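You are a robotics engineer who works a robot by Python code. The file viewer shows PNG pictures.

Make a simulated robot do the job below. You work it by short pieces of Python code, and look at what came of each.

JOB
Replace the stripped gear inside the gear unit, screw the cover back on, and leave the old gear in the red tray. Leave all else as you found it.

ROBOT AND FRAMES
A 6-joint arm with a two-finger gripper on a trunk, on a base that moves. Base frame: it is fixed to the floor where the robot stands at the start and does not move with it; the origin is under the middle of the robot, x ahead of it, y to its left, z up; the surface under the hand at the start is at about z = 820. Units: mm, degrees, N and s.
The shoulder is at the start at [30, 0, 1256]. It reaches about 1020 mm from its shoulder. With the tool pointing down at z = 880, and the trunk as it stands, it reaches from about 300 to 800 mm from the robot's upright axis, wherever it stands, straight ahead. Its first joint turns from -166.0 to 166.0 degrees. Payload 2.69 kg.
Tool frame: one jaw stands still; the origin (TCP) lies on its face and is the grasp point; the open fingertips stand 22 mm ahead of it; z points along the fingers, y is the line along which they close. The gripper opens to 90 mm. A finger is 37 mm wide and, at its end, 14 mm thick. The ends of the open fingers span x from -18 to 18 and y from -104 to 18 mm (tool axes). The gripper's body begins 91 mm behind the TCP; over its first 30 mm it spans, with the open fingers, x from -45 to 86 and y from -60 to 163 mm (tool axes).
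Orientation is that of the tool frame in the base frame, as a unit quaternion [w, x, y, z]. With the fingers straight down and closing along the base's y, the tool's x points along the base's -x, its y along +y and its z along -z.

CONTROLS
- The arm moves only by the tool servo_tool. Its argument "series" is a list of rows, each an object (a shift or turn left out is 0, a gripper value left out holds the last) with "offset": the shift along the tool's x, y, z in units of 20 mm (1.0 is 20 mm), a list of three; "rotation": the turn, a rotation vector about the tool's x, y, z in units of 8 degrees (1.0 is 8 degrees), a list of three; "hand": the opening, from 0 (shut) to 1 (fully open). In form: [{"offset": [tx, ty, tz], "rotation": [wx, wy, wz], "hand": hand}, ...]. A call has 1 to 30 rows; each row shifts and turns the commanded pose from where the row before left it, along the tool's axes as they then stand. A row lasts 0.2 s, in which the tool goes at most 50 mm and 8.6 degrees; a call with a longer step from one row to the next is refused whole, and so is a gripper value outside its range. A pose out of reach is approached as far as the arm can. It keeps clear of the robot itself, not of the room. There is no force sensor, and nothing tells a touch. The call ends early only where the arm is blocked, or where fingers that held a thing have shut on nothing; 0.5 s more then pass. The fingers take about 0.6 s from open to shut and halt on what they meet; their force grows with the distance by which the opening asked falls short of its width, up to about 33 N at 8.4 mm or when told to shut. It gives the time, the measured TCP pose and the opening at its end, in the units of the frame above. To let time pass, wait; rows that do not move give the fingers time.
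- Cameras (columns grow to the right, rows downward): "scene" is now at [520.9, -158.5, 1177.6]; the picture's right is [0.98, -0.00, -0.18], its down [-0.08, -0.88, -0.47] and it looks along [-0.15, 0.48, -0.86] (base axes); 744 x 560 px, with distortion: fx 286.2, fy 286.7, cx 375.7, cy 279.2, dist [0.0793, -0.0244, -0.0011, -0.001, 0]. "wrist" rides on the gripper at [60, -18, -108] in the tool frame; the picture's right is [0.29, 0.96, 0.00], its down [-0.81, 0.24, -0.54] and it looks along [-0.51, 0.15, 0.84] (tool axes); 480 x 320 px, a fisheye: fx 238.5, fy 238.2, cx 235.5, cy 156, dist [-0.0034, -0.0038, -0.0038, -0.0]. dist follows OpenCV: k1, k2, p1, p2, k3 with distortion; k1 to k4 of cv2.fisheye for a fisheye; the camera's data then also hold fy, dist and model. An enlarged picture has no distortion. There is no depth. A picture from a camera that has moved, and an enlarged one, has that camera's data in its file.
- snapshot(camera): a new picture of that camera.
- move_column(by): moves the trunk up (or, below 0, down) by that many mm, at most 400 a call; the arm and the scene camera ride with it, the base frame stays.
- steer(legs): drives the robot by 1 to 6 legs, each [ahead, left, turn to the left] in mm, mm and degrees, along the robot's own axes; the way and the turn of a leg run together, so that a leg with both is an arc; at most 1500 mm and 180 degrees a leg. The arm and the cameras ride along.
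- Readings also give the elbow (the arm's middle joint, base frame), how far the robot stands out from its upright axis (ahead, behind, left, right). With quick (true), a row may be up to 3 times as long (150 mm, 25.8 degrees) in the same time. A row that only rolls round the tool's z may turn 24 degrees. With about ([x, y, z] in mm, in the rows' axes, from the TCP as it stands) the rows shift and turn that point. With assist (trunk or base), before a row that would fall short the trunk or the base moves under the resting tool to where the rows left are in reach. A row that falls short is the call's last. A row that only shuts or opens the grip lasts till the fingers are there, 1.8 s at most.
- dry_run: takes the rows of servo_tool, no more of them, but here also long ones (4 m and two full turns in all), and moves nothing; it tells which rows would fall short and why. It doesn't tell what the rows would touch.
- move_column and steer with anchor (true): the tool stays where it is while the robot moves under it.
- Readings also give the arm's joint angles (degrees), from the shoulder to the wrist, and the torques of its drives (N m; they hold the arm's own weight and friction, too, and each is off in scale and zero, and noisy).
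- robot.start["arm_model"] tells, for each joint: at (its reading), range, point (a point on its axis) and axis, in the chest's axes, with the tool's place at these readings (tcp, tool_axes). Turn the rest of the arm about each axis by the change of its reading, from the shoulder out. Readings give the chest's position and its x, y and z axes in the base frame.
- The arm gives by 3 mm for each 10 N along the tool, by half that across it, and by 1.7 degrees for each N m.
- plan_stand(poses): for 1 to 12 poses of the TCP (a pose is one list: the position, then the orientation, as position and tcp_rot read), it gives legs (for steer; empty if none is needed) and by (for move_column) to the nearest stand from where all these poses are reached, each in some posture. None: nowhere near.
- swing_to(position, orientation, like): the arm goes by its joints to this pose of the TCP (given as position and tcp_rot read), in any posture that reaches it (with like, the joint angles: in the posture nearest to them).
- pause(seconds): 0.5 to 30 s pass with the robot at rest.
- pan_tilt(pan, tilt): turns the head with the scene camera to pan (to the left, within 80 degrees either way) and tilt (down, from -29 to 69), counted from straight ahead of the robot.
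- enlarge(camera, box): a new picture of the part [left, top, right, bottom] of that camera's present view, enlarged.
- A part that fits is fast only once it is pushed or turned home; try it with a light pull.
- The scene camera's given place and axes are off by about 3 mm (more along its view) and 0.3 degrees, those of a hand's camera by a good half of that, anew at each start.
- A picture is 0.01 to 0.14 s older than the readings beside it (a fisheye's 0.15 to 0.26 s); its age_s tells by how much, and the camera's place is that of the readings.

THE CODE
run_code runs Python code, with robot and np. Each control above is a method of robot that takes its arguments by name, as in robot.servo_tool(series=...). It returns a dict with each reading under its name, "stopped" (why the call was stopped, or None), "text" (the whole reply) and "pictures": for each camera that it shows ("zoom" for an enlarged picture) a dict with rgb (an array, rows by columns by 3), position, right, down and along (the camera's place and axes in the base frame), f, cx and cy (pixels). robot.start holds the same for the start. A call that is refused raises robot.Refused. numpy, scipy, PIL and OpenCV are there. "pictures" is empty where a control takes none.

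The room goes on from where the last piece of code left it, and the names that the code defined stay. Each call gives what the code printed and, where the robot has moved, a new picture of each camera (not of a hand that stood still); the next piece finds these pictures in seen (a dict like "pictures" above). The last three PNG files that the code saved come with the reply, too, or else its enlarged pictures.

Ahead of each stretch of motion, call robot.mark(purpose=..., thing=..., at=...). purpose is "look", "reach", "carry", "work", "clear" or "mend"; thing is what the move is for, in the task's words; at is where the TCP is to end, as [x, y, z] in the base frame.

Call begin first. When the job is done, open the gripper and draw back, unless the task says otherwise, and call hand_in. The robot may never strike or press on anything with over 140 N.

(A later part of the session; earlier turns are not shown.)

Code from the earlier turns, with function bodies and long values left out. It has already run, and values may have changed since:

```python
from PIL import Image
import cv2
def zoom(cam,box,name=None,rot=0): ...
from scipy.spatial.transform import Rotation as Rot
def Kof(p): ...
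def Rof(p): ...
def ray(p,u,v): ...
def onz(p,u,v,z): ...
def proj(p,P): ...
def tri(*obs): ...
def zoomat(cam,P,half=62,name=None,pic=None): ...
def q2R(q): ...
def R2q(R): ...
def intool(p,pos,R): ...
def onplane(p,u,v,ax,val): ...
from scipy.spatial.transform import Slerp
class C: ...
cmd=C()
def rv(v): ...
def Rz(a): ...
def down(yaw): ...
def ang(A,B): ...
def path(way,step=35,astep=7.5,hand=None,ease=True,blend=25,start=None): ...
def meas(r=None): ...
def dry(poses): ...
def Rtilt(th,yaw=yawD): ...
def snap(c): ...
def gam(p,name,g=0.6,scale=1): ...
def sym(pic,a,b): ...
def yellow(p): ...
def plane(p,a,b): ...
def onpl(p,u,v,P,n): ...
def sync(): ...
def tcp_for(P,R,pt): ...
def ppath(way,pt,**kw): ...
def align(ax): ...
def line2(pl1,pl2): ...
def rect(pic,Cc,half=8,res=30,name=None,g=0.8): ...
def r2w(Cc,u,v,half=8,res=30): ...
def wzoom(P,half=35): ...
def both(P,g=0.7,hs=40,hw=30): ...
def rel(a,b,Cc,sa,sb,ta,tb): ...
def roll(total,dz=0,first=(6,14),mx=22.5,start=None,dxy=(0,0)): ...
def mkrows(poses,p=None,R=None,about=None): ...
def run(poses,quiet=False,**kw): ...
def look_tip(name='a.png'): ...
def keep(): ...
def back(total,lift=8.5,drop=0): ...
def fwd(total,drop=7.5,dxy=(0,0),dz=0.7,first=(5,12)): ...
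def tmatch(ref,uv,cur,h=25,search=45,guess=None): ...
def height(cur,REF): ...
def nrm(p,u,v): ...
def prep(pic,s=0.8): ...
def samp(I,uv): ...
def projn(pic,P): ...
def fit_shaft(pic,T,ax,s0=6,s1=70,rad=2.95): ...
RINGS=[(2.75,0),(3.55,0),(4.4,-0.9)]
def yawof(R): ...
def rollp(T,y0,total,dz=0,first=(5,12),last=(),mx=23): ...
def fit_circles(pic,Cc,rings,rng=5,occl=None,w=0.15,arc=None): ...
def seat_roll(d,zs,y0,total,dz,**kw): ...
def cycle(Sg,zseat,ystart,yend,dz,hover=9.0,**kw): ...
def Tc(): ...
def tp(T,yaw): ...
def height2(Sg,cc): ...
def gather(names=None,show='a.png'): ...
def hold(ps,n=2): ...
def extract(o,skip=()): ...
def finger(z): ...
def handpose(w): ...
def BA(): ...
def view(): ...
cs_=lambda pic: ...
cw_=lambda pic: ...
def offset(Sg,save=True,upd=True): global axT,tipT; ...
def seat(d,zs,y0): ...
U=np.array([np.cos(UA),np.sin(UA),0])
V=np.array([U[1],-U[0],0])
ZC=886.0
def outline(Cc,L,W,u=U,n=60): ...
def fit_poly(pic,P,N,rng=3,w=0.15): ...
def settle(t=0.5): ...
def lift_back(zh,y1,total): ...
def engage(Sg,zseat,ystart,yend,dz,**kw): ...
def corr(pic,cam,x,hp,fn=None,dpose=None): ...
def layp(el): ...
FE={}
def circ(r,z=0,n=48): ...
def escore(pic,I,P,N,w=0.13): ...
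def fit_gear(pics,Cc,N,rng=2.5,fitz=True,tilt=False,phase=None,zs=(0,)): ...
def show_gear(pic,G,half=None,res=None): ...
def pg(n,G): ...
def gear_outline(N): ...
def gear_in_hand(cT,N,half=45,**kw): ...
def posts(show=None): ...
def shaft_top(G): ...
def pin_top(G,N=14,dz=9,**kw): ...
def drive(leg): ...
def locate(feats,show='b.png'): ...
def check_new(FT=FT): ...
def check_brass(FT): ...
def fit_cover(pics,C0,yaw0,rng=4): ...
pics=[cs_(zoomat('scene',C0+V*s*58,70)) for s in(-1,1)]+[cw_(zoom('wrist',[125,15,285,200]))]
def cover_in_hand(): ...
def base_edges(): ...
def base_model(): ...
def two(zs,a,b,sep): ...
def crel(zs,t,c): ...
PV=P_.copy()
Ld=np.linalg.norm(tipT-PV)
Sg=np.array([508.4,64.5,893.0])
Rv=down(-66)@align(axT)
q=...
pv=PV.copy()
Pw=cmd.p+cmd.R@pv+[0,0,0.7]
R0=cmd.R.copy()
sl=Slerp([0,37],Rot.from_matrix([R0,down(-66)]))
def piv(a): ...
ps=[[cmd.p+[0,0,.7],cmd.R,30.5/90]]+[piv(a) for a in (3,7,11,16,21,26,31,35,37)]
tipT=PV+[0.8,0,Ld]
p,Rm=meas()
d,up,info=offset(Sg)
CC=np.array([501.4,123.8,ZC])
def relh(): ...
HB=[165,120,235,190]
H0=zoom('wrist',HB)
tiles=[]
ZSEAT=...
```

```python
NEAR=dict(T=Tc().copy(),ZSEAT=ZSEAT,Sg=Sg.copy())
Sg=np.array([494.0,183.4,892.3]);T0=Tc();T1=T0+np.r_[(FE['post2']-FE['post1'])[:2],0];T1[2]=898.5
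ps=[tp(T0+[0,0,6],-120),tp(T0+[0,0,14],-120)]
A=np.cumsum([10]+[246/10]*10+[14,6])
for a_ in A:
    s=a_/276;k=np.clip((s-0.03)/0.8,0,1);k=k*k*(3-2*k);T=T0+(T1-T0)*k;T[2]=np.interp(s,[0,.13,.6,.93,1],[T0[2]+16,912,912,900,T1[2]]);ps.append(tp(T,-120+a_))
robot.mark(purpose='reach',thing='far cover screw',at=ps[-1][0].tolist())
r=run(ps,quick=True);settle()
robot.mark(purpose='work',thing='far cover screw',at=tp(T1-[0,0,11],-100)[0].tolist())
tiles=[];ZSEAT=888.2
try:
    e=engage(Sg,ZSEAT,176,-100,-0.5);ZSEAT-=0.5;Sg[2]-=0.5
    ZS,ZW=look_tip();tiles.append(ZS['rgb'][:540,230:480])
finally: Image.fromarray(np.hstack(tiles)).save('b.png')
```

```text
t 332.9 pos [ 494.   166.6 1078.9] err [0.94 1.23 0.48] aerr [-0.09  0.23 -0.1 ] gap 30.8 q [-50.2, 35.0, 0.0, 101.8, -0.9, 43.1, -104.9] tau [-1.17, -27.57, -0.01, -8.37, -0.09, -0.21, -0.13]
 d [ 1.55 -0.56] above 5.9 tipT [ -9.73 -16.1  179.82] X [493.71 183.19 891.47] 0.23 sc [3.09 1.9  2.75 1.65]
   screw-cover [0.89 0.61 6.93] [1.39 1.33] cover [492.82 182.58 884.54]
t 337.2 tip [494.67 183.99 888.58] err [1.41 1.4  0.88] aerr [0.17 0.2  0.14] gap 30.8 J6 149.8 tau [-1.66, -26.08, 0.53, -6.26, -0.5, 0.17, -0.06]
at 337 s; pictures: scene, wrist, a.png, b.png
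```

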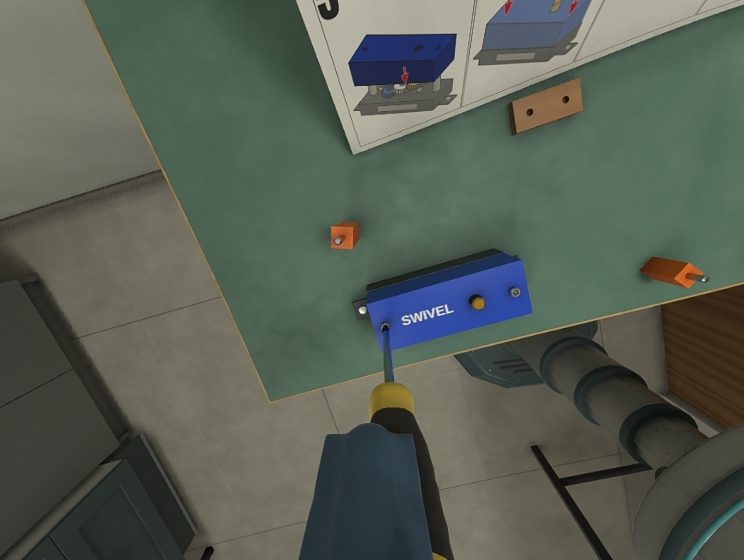

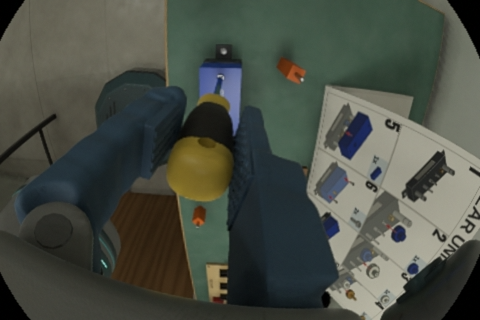

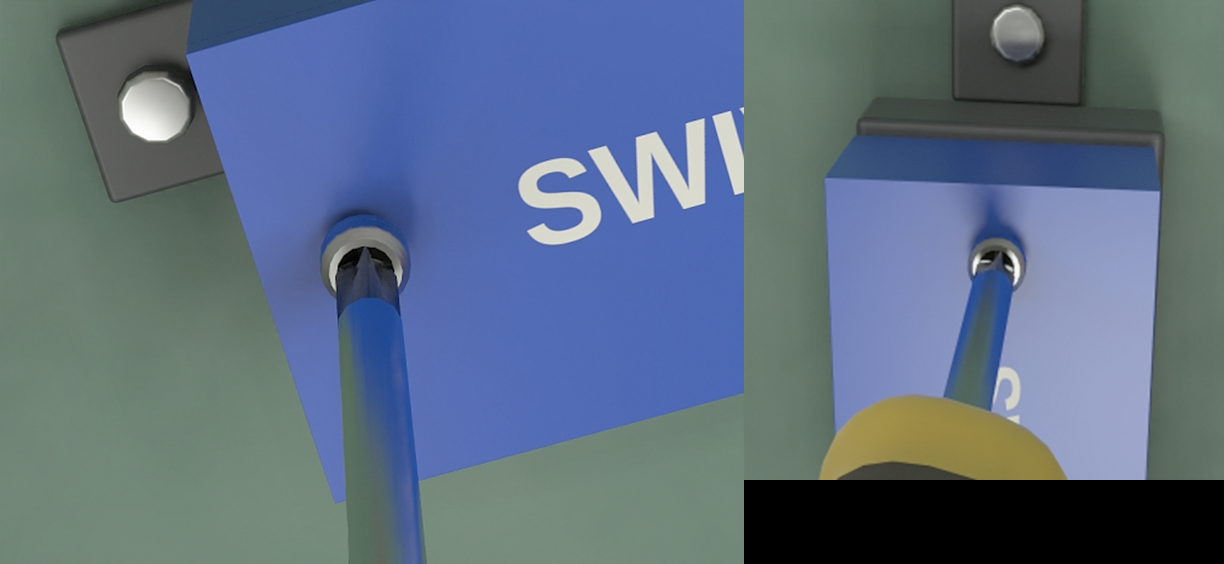

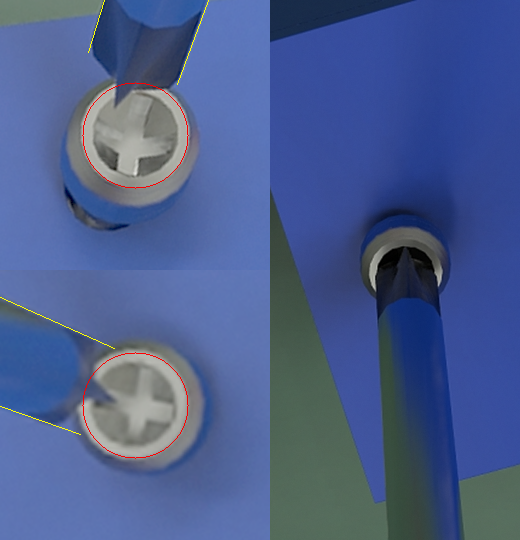

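```python
tiles=[];HS=[]
try:
    for i in range(3):
        e=cycle(Sg,ZSEAT-0.4,174,-100,-0.6,hover=10.4);ZSEAT-=0.6;Sg[2]-=0.55;HS.append(engage.h)
        ZS,ZW=look_tip();tiles.append(ZS['rgb'][:540,270:450])
        if e[2]>3.8: break
finally: Image.fromarray(np.hstack(tiles)).save('b.png')
print(HS)
```

```text
d [ 1.   -1.55] above 4.5 tipT [-10.36 -15.87 179.82] X [494.55 181.71 892.09] 0.18 sc [2.95 2.09 2.91 1.53]
   screw-cover [0.82 0.52 6.63] [1.34 1.25] cover [493.73 181.19 885.45]
t 345.2 tip [494.37 184.13 888.18] err [0.76 3.25 1.48] aerr [ 0.4   0.69 -0.34] gap 30.8 J6 148.5 tau [-1.02, -26.16, 0.04, -7.35, -0.78, -0.01, -0.11]
 d [-0.37  1.08] above 3.8 tipT [-10.73 -15.35 179.82] X [493.93 183.18 891.69] 0.17 sc [3.12 2.3  2.87 1.62]
   screw-cover [0.87 0.49 5.84] [1.38 1.3 ] cover [493.06 182.69 885.85]
t 353.5 tip [494.22 183.54 887.34] err [1.41 2.05 1.24] aerr [ 0.46  0.46 -0.18] gap 30.8 J6 148.2 tau [-1.39, -26.61, -0.07, -6.58, -0.59, 0.31, -0.14]
 d [1.32 1.07] above 5.3 tipT [-11.02 -15.14 179.82] X [493.52 182.49 891.74] 0.19 sc [3.13 2.31 2.95 1.61]
   screw-cover [0.89 0.49 5.2 ] [1.4  1.36] cover [492.63 182.   886.54]
t 361.3 tip [495.15 184.71 887.08] err [1.32 2.33 1.58] aerr [ 0.44  0.12 -0.09] gap 30.8 J6 148.7 tau [-0.68, -28.1, 0.43, -7.68, -0.49, -0.1, -0.17]
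[np.float64(6.634173254232223), np.float64(5.838784029116596), np.float64(5.204240648128007)]
at 361 s; pictures: scene, wrist, a.png, b.png
```

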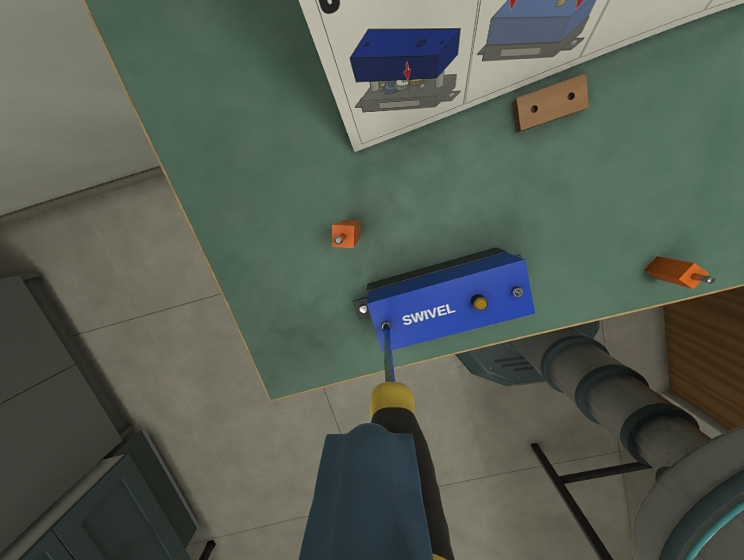

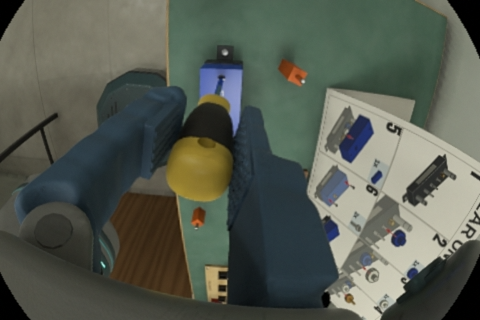

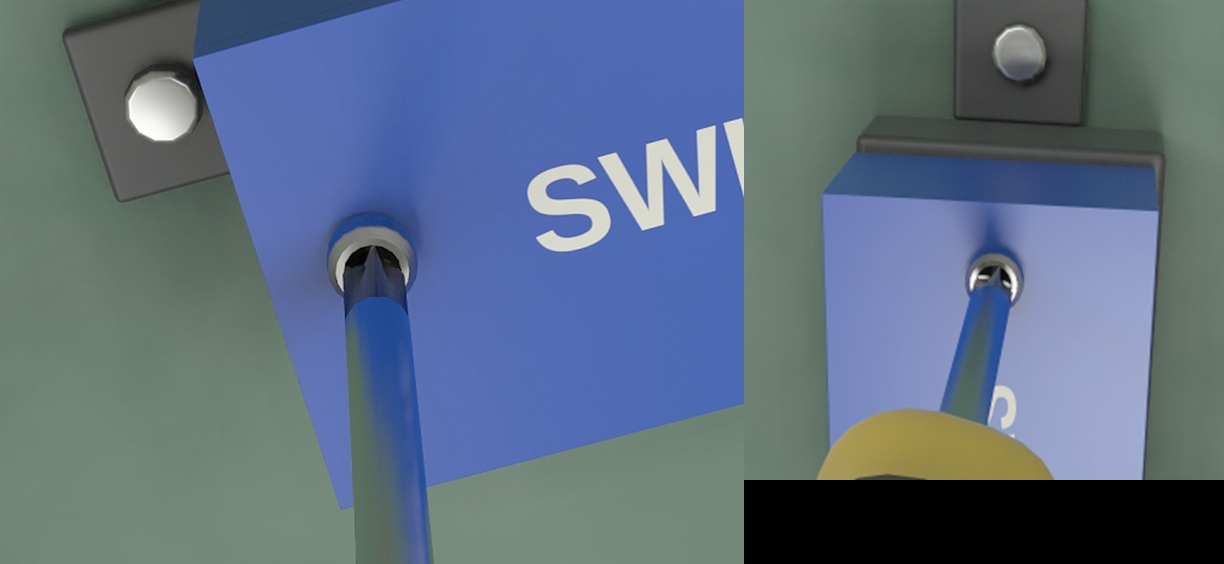

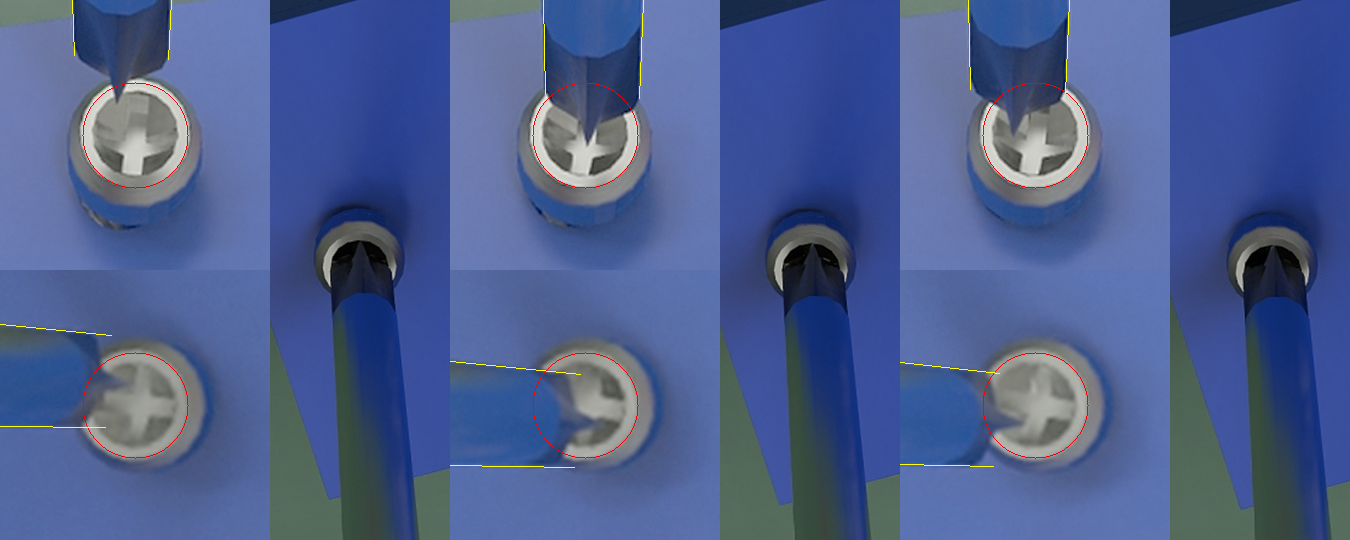

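```python
cK,RK_,s=fit_cover(pics,np.array([478.6,288.3,859.7]),6.8,1)
for sg,a_ in((-1,pics[0]),(1,pics[1])):
    P=cK+V*sg*60+[0,0,3.6];X,e=tri(*[(q,*proj(q,fit_circles(q,P,RINGS[:2],2.5)[0])) for q in(a_,pics[2])]);print('hanging head',RK_.T@(X-cK),e)
def state(tag=''):
    settle();r=cmd.last;p,Rm=meas();h=zoom('wrist',HB)
    m,sc=tmatch(H0,(293,160),h,h=62,search=90);b1,_=tmatch(H0,(90,165),h,h=30,search=40)
    a,b=look_tip()
    print(tag,'yaw cmd %.1f read %.1f'%(yawof(cmd.R),yawof(Rm)),'tipz %.1f'%(p+Rm@tipT)[2],'hole',m-[293,160],round(sc,2),'gap',r['finger_gap'],'tau',r['joint torques'])
    t=np.vstack([a['rgb'][170:370,270:470],cv2.resize(b['rgb'][210:330,190:310],(200,200),interpolation=cv2.INTER_CUBIC),cv2.resize(h['rgb'],(200,200))]);ST.append(((t/255.)**.6*255).astype(np.uint8));return m-[293,160]
ST=[];state()
tiles=[]
e=cycle(Sg,ZSEAT-1.6,174,-100,-0.6,hover=11.6,last=(12,6));ZSEAT-=0.6;Sg[2]-=0.55;HS.append(engage.h)
state();Image.fromarray(np.hstack(ST)).save('b.png')
```

```text
hanging head [-60.31  -1.16   3.57] [0.2 0.2]
hanging head [59.73 -1.93  2.99] [0. 0.]
 yaw cmd -100.0 read -99.8 tipz 887.0 hole [-1.97 -0.26] 0.98 gap 30.8 tau [-0.32, -27.25, 0.02, -8.07, -0.62, -0.01, -0.24]
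 d [-0.02  0.32] above 5.6 tipT [-11.29 -14.68 179.82] X [493.43 182.99 890.53] 0.16 sc [3.08 2.27 2.84 1.56]
   screw-cover [0.87 0.52 4.6 ] [1.45 1.32] cover [492.56 182.46 885.93]
t 370.0 tip [493.63 184.79 886.85] err [0.14 2.52 3.15] aerr [ 0.3   0.18 -0.34] gap 30.8 J6 148.2 tau [-0.83, -27.14, -0.23, -6.98, -0.63, -0.08, -0.2]
 yaw cmd -100.0 read -99.6 tipz 886.9 hole [-3.47 -0.79] 0.98 gap 30.8 tau [-1.01, -26.82, 0.41, -6.96, -0.54, 0.04, -0.05]
at 370 s; pictures: scene, wrist, a.png, b.png
```

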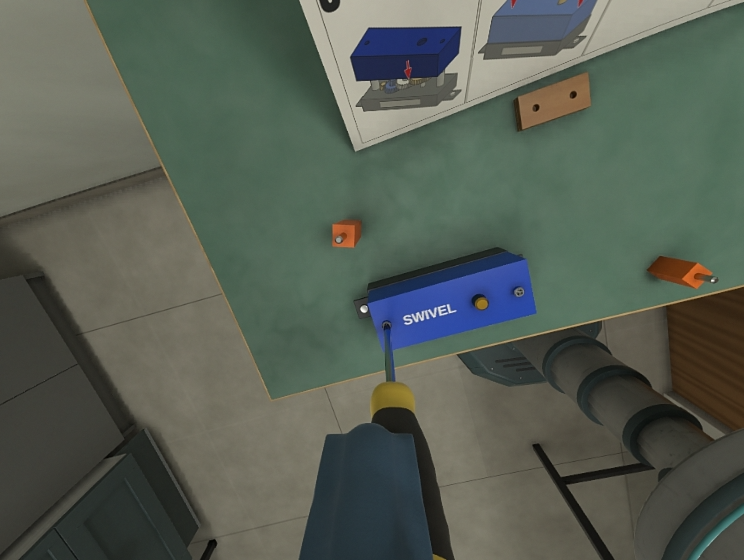

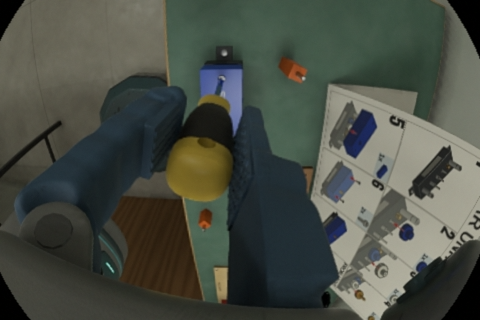

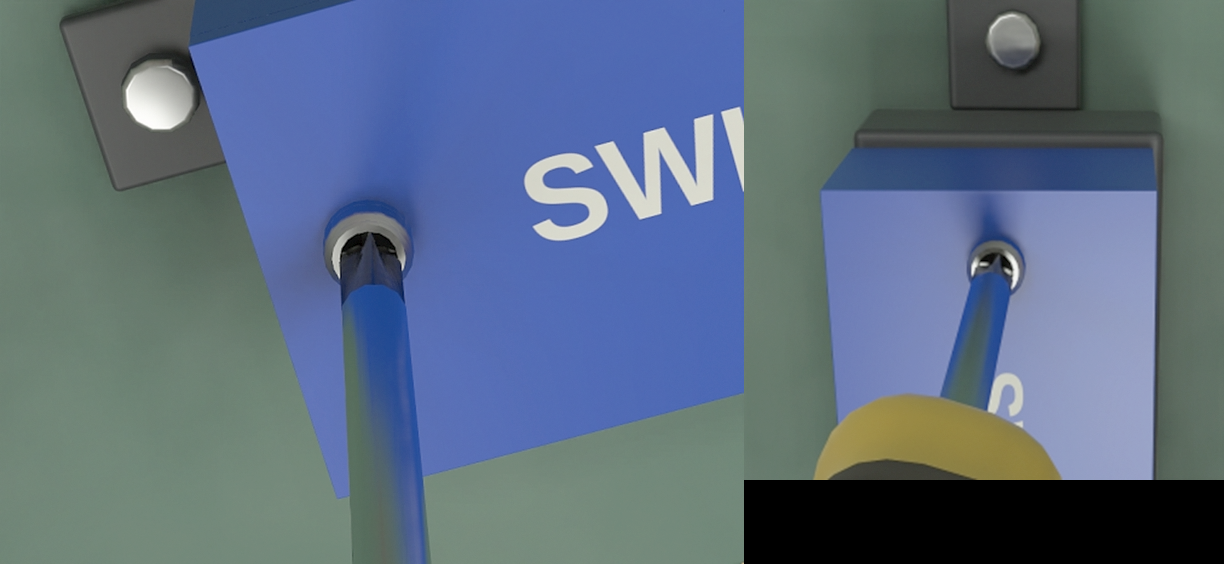

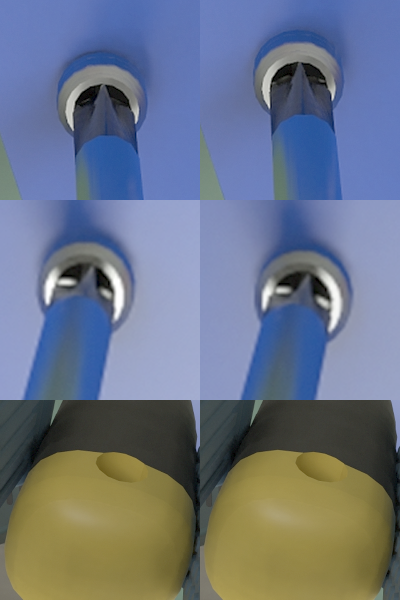

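```python
def snug(Sg,zseat,y0,y1,first=90,stepd=45,hover=12):
    global tiles
    lift_back(zseat+hover,cycle.y,y0-cycle.y);cycle.y=y0
    base,_=tmatch(H0,(293,160),zoom('wrist',HB),h=62,search=90);base=base-[293,160]
    engage(Sg,zseat,y0,y0-first,-first/450,last=(10,5))
    while True:
        m=state('at %d'%cycle.y);p,Rm=meas();ez=(p+Rm@tipT-Tc())[2]
        if np.linalg.norm(m-base)>5 or ez>4.8: print('resistance',m-base,ez);return True
        if cycle.y-stepd<y1-1: return False
        run(rollp(Tc(),cycle.y,-stepd,-stepd/450,first=(7,),last=(7,),mx=16),quick=True,quiet=True);cycle.y-=stepd
ST=[];tiles=[]
try: done=snug(Sg,ZSEAT-1.6,174,-101,first=94)
finally: Image.fromarray(np.hstack(ST)).save('b.png')
print(done)
```

```text
d [0.38 0.14] above 6.9 tipT [-11.82 -14.31 179.82] X [494.33 183.26 889.93] 0.17 sc [3.08 2.32 2.9  1.58]
   screw-cover [0.86 0.5  4.09] [1.42 1.34] cover [493.47 182.76 885.84]
t 376.9 tip [493.26 182.5  886.51] err [-0.04  0.39  3.02] aerr [-0.43  0.54 -0.19] gap 30.8 J6 -26.5 tau [-1.12, -26.86, -0.46, -8.82, -0.15, -0.53, -0.13]
at 80 yaw cmd 80.0 read 80.5 tipz 886.5 hole [-3.15 -2.16] 0.92 gap 30.8 tau [-1.46, -26.84, -0.05, -9.44, -0.28, -0.68, -0.21]
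at 35 yaw cmd 35.0 read 35.6 tipz 886.5 hole [-2.95 -2.22] 0.87 gap 30.8 tau [-1.34, -25.9, 0.1, -7.69, -0.16, -0.63, 0.08]
at -10 yaw cmd -10.0 read -8.7 tipz 885.7 hole [-5.81 -0.19] 0.96 gap 30.8 tau [0.33, -26.57, -0.06, -6.78, 0.07, -0.29, 0.48]
at -55 yaw cmd -55.0 read -53.1 tipz 885.0 hole [-10.16   8.9 ] 0.98 gap 30.8 tau [-0.08, -27.06, -0.16, -7.29, 0.37, -0.14, 0.74]
resistance [-5.76  9.61] 1.7710638306760984
True
at 382 s; pictures: scene, wrist, a.png, b.png
```

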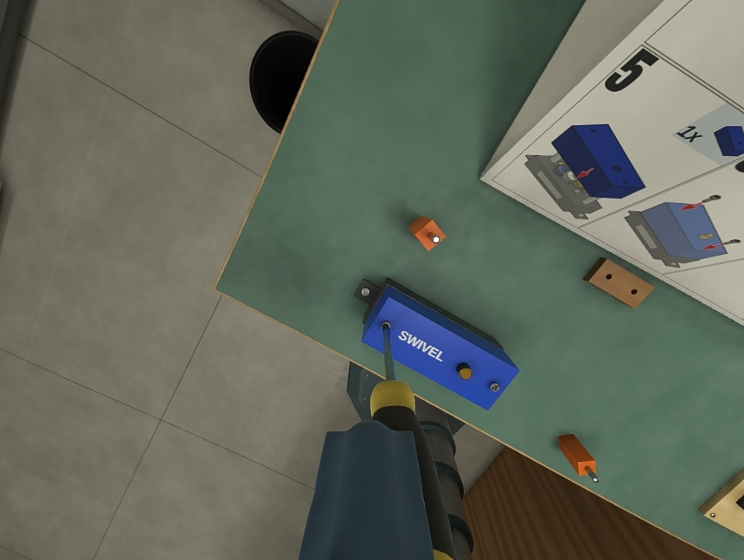

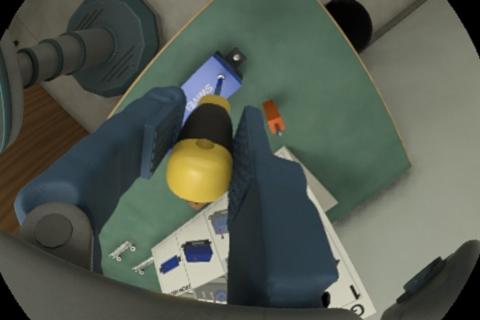

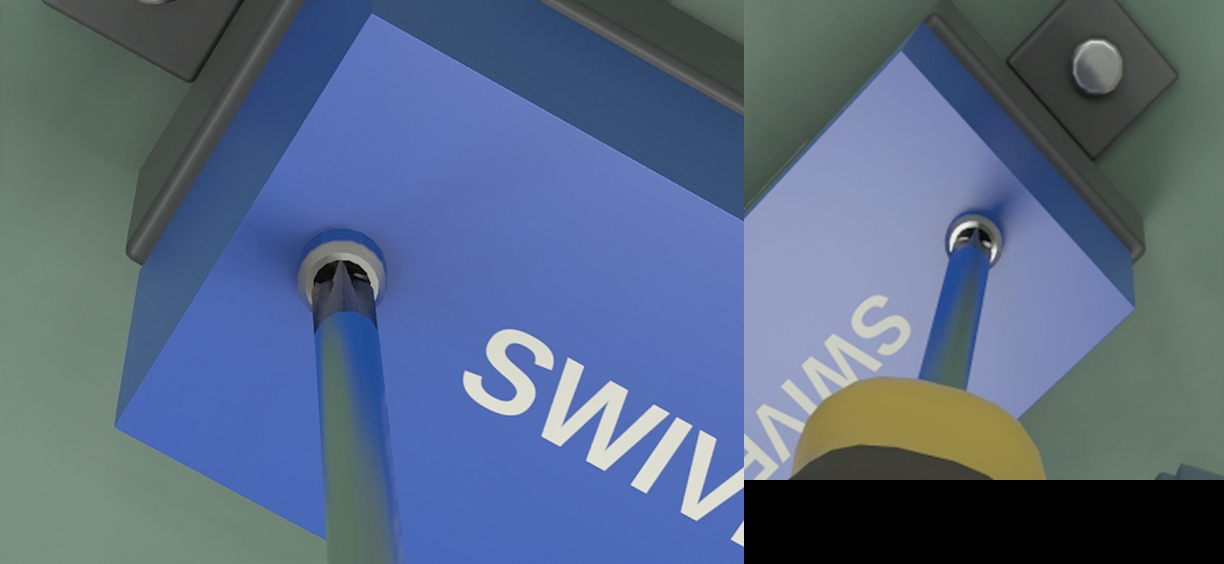

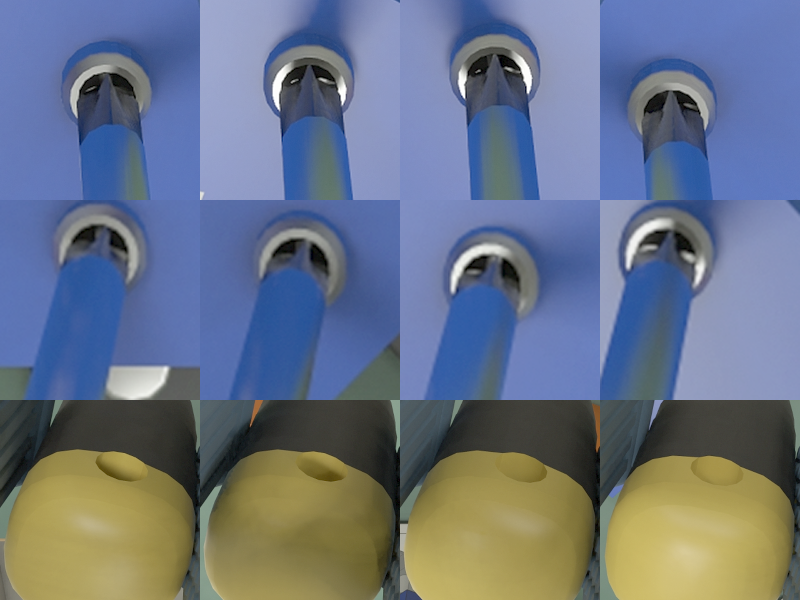

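```python
T0=Tc();Sg=NEAR['Sg'].copy();T1=NEAR['T'].copy();T1[2]=897.5
ps=[tp(T0,-51),tp(T0+[0,0,2],-49),tp(T0+[0,0,9],-49),tp(T0+[0,0,18],-49)]
A=np.cumsum([10]+[175/8]*8+[14,6])
for a_ in A:
    s=a_/205;k=np.clip((s-0.03)/0.82,0,1);k=k*k*(3-2*k);T=T0+(T1-T0)*k;T[2]=np.interp(s,[0,.13,.78,.97,1],[T0[2]+21,912,912,899,T1[2]]);ps.append(tp(T,-49+a_))
robot.mark(purpose='reach',thing='near cover screw',at=ps[-1][0].tolist())
r=run(ps,quick=True);settle();cycle.y=156
d,up,info=offset(Sg);relh()
FS=np.array([493.8,183.3,889.3]);zf=cw_(wzoom(FS,30));c,s=fit_circles(zf,FS,RINGS[:2],3);rect(zf,c,8,24,name='b.png',g=.7);
```

```text
t 385.9 pos [ 509.1   45.9 1079.5] err [ 2.1  -0.04  2.09] aerr [-0.33  0.05 -0.35] gap 30.8 q [-40.1, 27.3, 0.0, 116.6, -1.9, 35.2, -114.4] tau [-1.74, -24.0, 0.3, -7.42, -0.01, -0.16, -0.13]
 d [-0.78 -0.92] above 7.0 tipT [-10.38 -15.35 179.82] X [508.54  63.73 890.88] 0.21 sc [3.46 2.06 2.76 1.72]
   screw-cover [0.74 1.07 5.48] [1.72 1.15] cover [507.79  62.66 885.4 ]
at 386 s; pictures: scene, wrist, a.png, b.png
```

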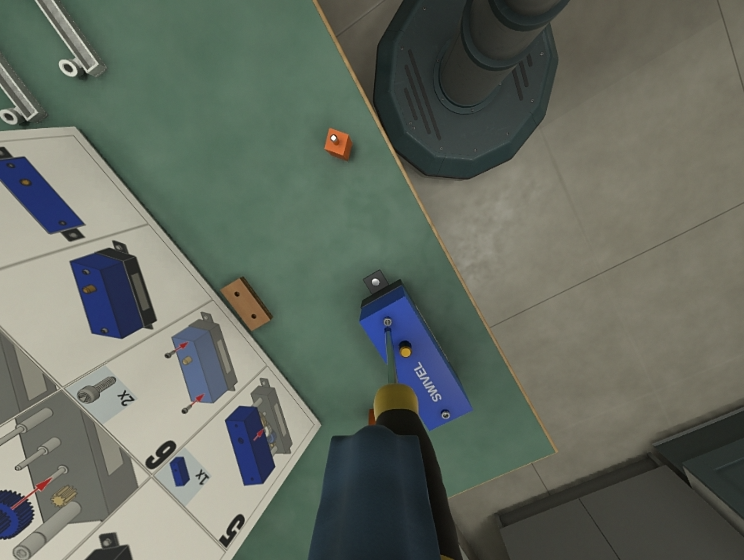

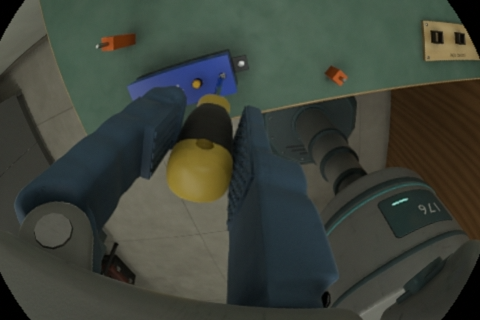

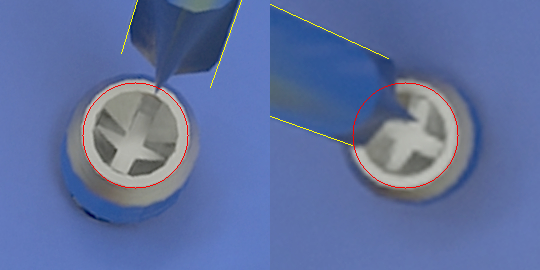

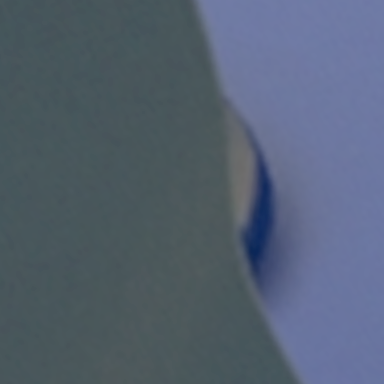

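```python
zf=cs_(zoomat('scene',FS,35));c,s=fit_circles(zf,FS,RINGS[:2],3);rect(zf,c,8,24,name='c.png',g=.7)
robot.mark(purpose='work',thing='near cover screw',at=tp(Tc()-[0,0,11],-120)[0].tolist())
tiles=[];ST=[];ZSEAT=886.2;Sg=np.array([508.3,64.3,891.2])
e=engage(Sg,ZSEAT,156,-120,-0.6);ZSEAT-=0.6;Sg[2]-=0.6
if e[2]<3.6:
    e=cycle(Sg,ZSEAT,155,-120,-0.6,hover=10.5,last=(12,6));ZSEAT-=0.6;Sg[2]-=0.6
state();Image.fromarray(np.hstack(tiles)).save('b.png')
```

```text
d [-0.74 -0.96] above 7.1 tipT [-10.48 -15.35 179.82] X [508.54  63.73 890.84] 0.23 sc [3.44 2.03 2.82 1.7 ]
   screw-cover [0.75 1.08 5.43] [1.7  1.15] cover [507.78  62.65 885.41]
t 390.2 tip [508.42  63.81 889.54] err [1.05 0.78 3.94] aerr [ 0.11 -0.18 -0.51] gap 30.8 J6 158.5 tau [-1.59, -22.89, -0.16, -6.08, -0.25, 0.45, -0.2]
 yaw cmd -120.0 read -119.3 tipz 889.1 hole [-8.87 10.88] 0.93 gap 30.8 tau [-1.63, -23.25, 0.23, -7.05, -0.06, 0.36, -0.14]
at 391 s; pictures: scene, wrist, c.png, a.png, b.png
```

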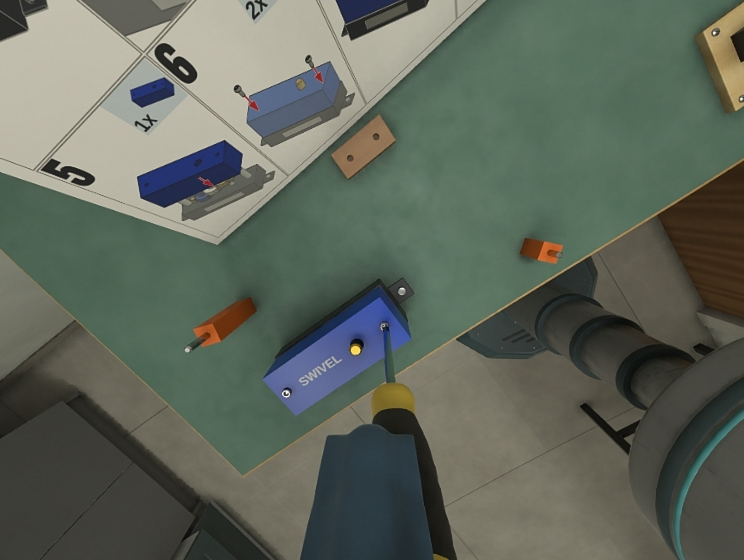

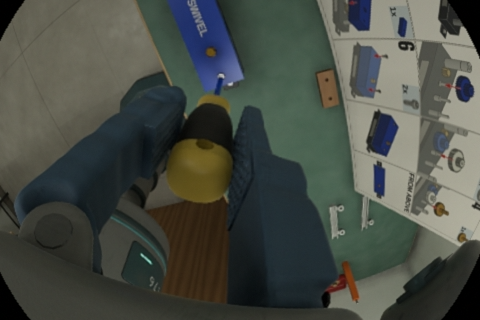

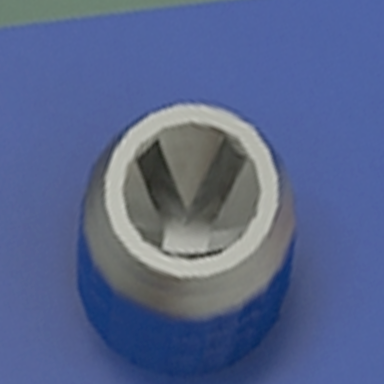

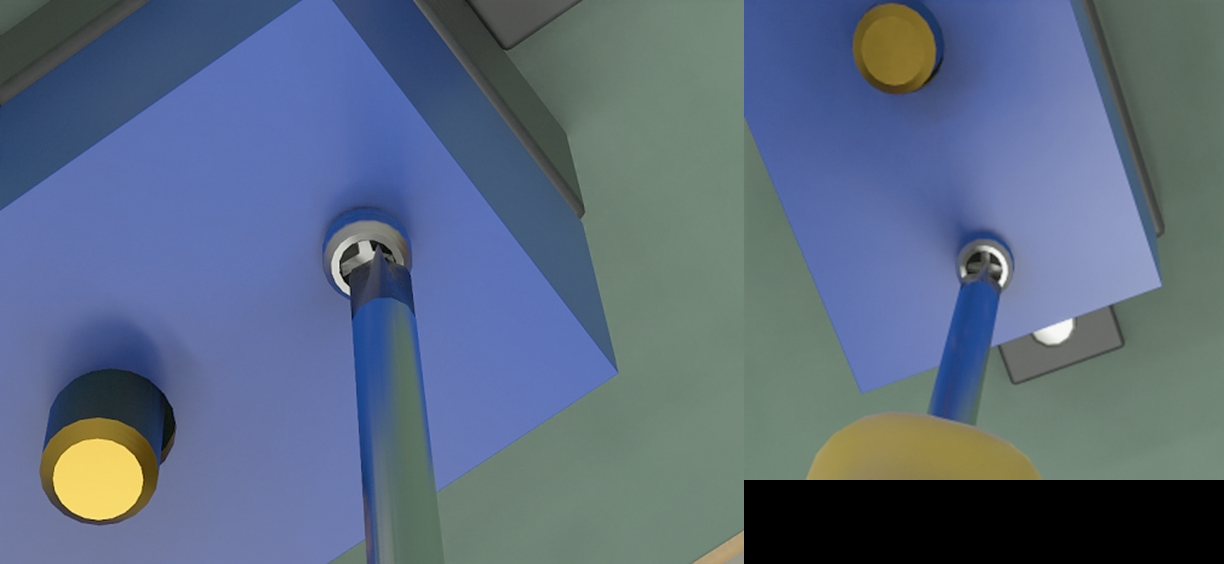

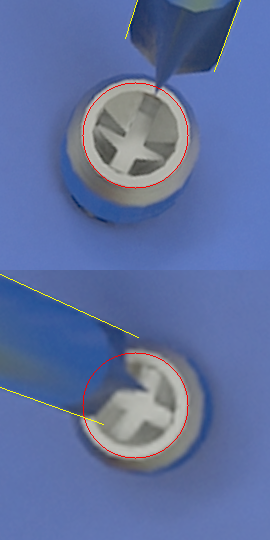

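```python
lift_back(895.0,-120,275);cycle.y=155
d,up,info=offset(Sg);relh()
```

```text
d [-0.54  0.13] above 5.7 tipT [-10.53 -15.35 179.82] X [508.64  62.45 891.47] 0.26 sc [3.42 1.99 2.8  1.75]
   screw-cover [0.76 1.1  4.88] [1.76 1.14] cover [507.87  61.36 886.6 ]
at 395 s; pictures: scene, wrist, a.png
```

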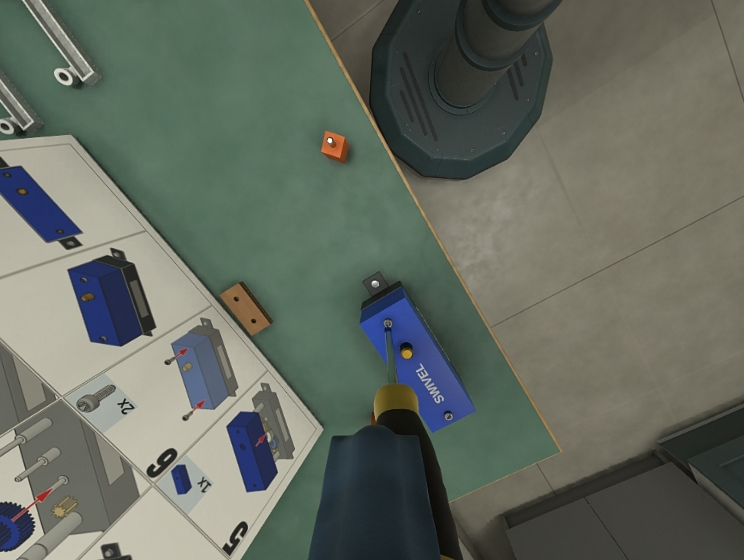

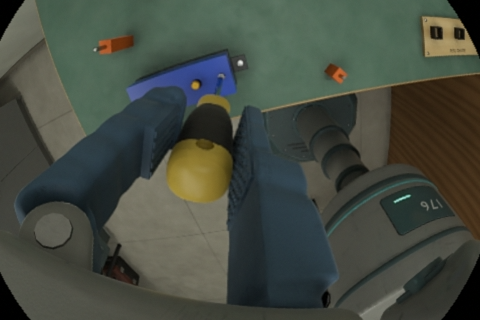

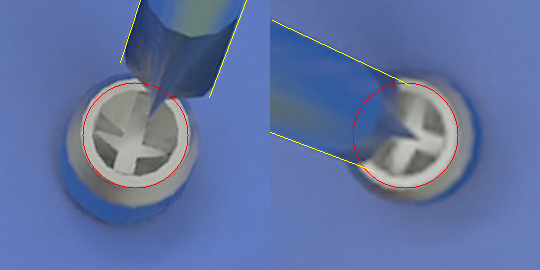

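```python
tiles=[];ST=[];ZSEAT=885.0
e=engage(Sg,ZSEAT,155,-120,-0.6,last=(12,6));ZSEAT-=0.6;Sg[2]-=0.6
state()
```

```text
d [-0.54  0.13] above 5.7 tipT [-10.53 -15.35 179.82] X [508.64  62.45 891.47] 0.26 sc [3.42 1.99 2.83 1.77]
   screw-cover [0.76 1.1  4.88] [1.76 1.16] cover [507.87  61.36 886.6 ]
t 398.7 tip [509.44  66.53 887.13] err [2.65 3.34 2.73] aerr [ 0.38  0.49 -0.25] gap 30.8 J6 158.0 tau [-1.26, -23.29, 0.2, -6.08, -0.2, 0.43, -0.19]
 yaw cmd -120.0 read -119.7 tipz 887.0 hole [-9.07 12.02] 0.93 gap 30.8 tau [-1.36, -24.07, 0.49, -6.29, -0.16, 0.32, -0.21]
at 399 s; pictures: scene, wrist, a.png
```

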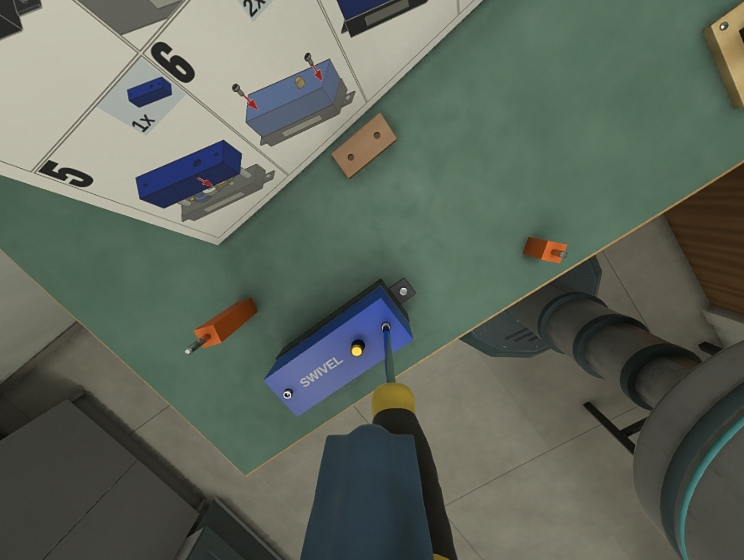

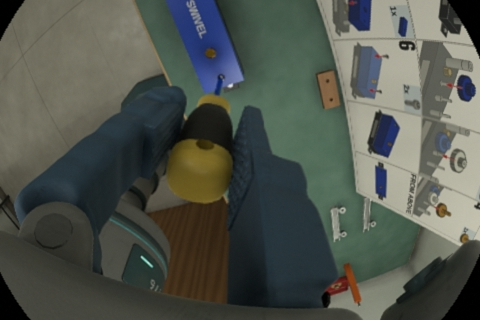

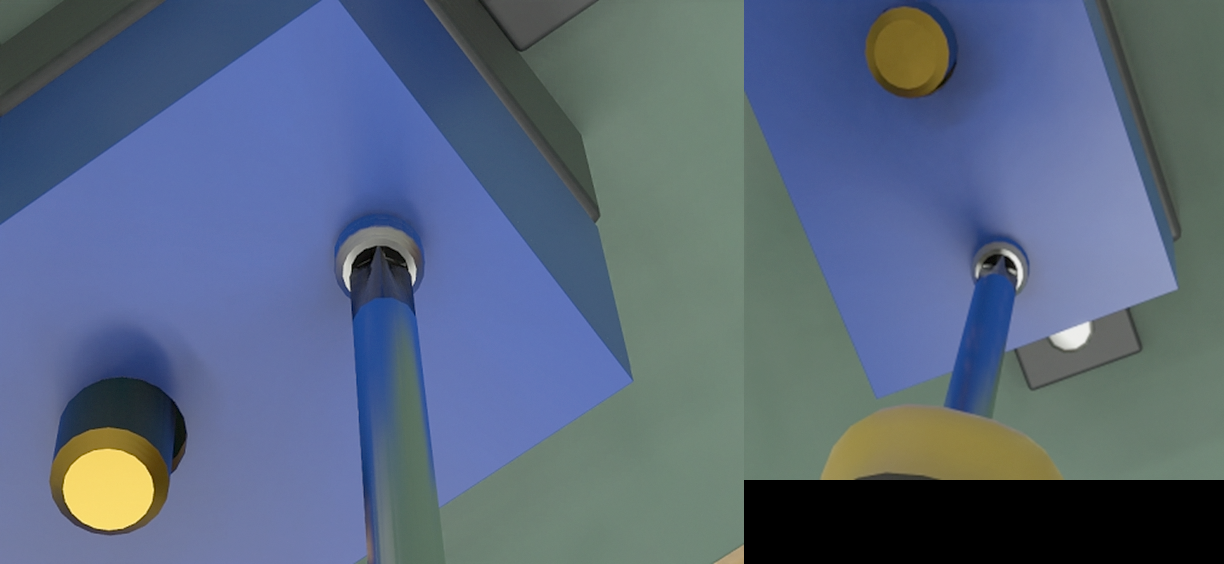

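```python
def load():
    p,Rm=meas();return cmd.last['joint torques'][-1]+0.15,-ang(cmd.R,Rm)[2]-0.4,(p+Rm@tipT-Tc())[2]
def snug(Sg,zseat,y0,y1,first=90,stepd=45,hover=11):
    lift_back(zseat+hover,cycle.y,y0-cycle.y);cycle.y=y0
    engage(Sg,zseat,y0,y0-first,-first/450,last=(10,5))
    while True:
        m=state('at %d'%cycle.y);tq,lag,ez=load()
        if (tq+lag/1.7)/2>0.25 or ez>4.8: print('resistance',tq,lag,ez);return True
        if cycle.y-stepd<y1-1: return False
        run(rollp(Tc(),cycle.y,-stepd,-stepd/450,first=(7,),last=(7,),mx=16),quick=True,quiet=True);cycle.y-=stepd
ST=[];tiles=[]
try: done=snug(Sg,ZSEAT-0.7,155,-121,first=140)
finally: Image.fromarray(np.hstack(ST)).save('b.png')
print(done)
```

```text
d [0.07 0.98] above 6.6 tipT [-10.27 -15.3  179.82] X [507.78  63.55 890.35] 0.19 sc [3.39 2.03 2.78 1.7 ]
   screw-cover [0.75 1.08 4.3 ] [1.77 1.14] cover [507.03  62.47 886.05]
t 406.1 tip [507.45  63.22 886.79] err [ 0.38 -0.8   3.4 ] aerr [ 0.14  0.4  -0.17] gap 30.8 J6 27.8 tau [-2.38, -23.9, 0.63, -8.24, 0.16, -0.52, -0.2]
at 15 yaw cmd 15.0 read 15.2 tipz 886.9 hole [-12.28  12.1 ] 0.88 gap 30.8 tau [-2.06, -24.35, -0.01, -8.13, 0.06, -0.71, -0.27]
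at -30 yaw cmd -30.0 read -29.8 tipz 887.1 hole [-10.5   13.09] 0.96 gap 30.8 tau [-1.25, -24.45, 0.17, -7.01, -0.28, -0.1, -0.2]
at -75 yaw cmd -75.0 read -74.9 tipz 886.8 hole [-8.76 13.75] 0.99 gap 30.8 tau [-1.09, -24.15, -0.11, -6.01, -0.15, 0.24, -0.24]
at -120 yaw cmd -120.0 read -119.9 tipz 885.3 hole [-8.97 14.06] 0.93 gap 30.8 tau [-2.36, -24.52, 0.46, -5.68, -0.02, 0.43, -0.11]
False
at 412 s; pictures: scene, wrist, a.png, b.png
```

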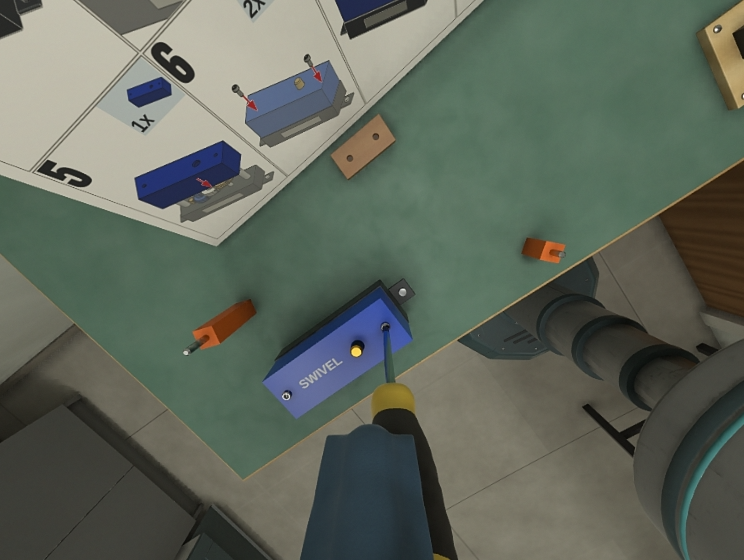

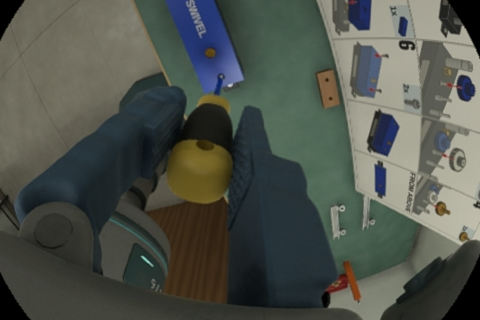

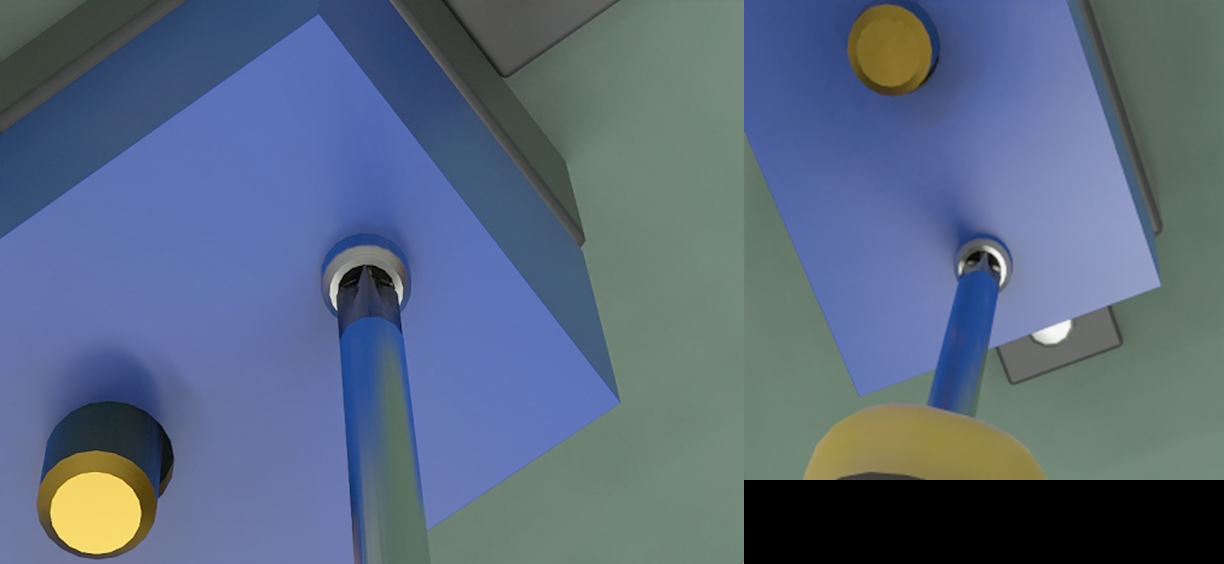

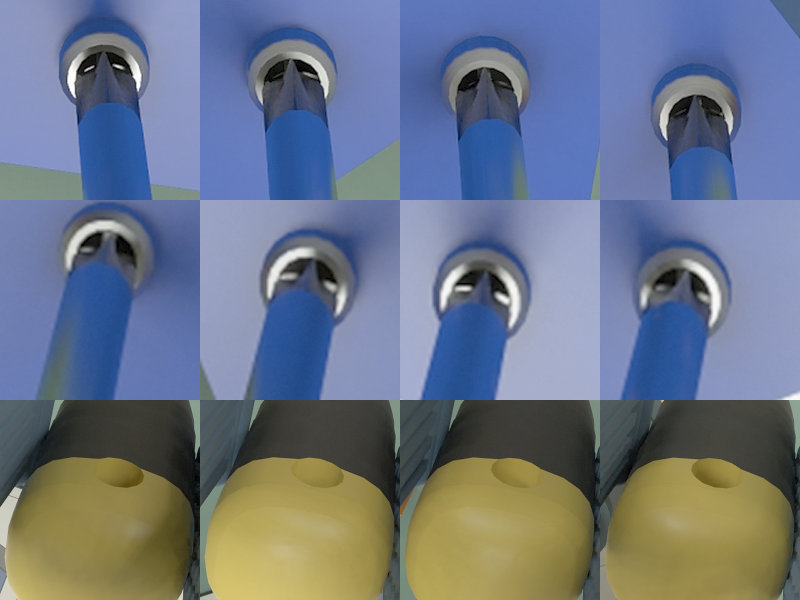

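```python
print(cycle.y, Sg, Tc(), ZSEAT)
```

```text
-120 [508.3  64.3 890. ] [507.07  64.02 883.09] 884.4
at 412 s; pictures: none, as the robot has not moved
```

```python
robot.mark(purpose='work',thing='near cover screw',at=[float(v) for v in tp([508.3,64.3,883.1],0)[0]])
ST=[];tiles=[];Sg[2]-=0.5
res=snug(Sg,883.1,155,-121,first=50)
print(res,cycle.y,load())
from PIL import Image
Image.fromarray(np.hstack(ST)).save('st.png')
Image.fromarray(np.vstack(tiles)).save('tiles.png')
```

```text
d [ 1.15 -1.93] above 3.8 tipT [ -9.98 -15.37 179.82] X [507.14  63.98 892.52] 0.31 sc [3.4  1.9  2.91 1.69]
   screw-cover [0.78 1.11 3.71] [1.63 1.06] cover [506.36  62.87 888.81]
t 417.6 tip [507.94  62.33 886.63] err [-0.57  0.31  3.64] aerr [-0.53  0.32 -0.44] gap 30.8 J6 -63.0 tau [-1.18, -22.68, 0.33, -6.16, -0.05, -0.52, 0.02]
at 105 yaw cmd 105.0 read 105.4 tipz 886.6 hole [-10.03  12.99] 0.89 gap 30.8 tau [-1.58, -21.27, 0.63, -7.07, -0.03, -0.47, 0.02]
at 60 yaw cmd 60.0 read 61.3 tipz 886.2 hole [-9.15 13.11] 0.84 gap 30.8 tau [-0.42, -22.94, 0.26, -6.75, -0.03, -0.67, 0.32]
resistance 0.47 0.9398845929237268 3.288353784718879
True 60 (0.47, np.float64(0.9398845929237268), np.float64(3.288353784718879))
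at 420 s; pictures: scene, wrist, a.png, st.png, tiles.png
```

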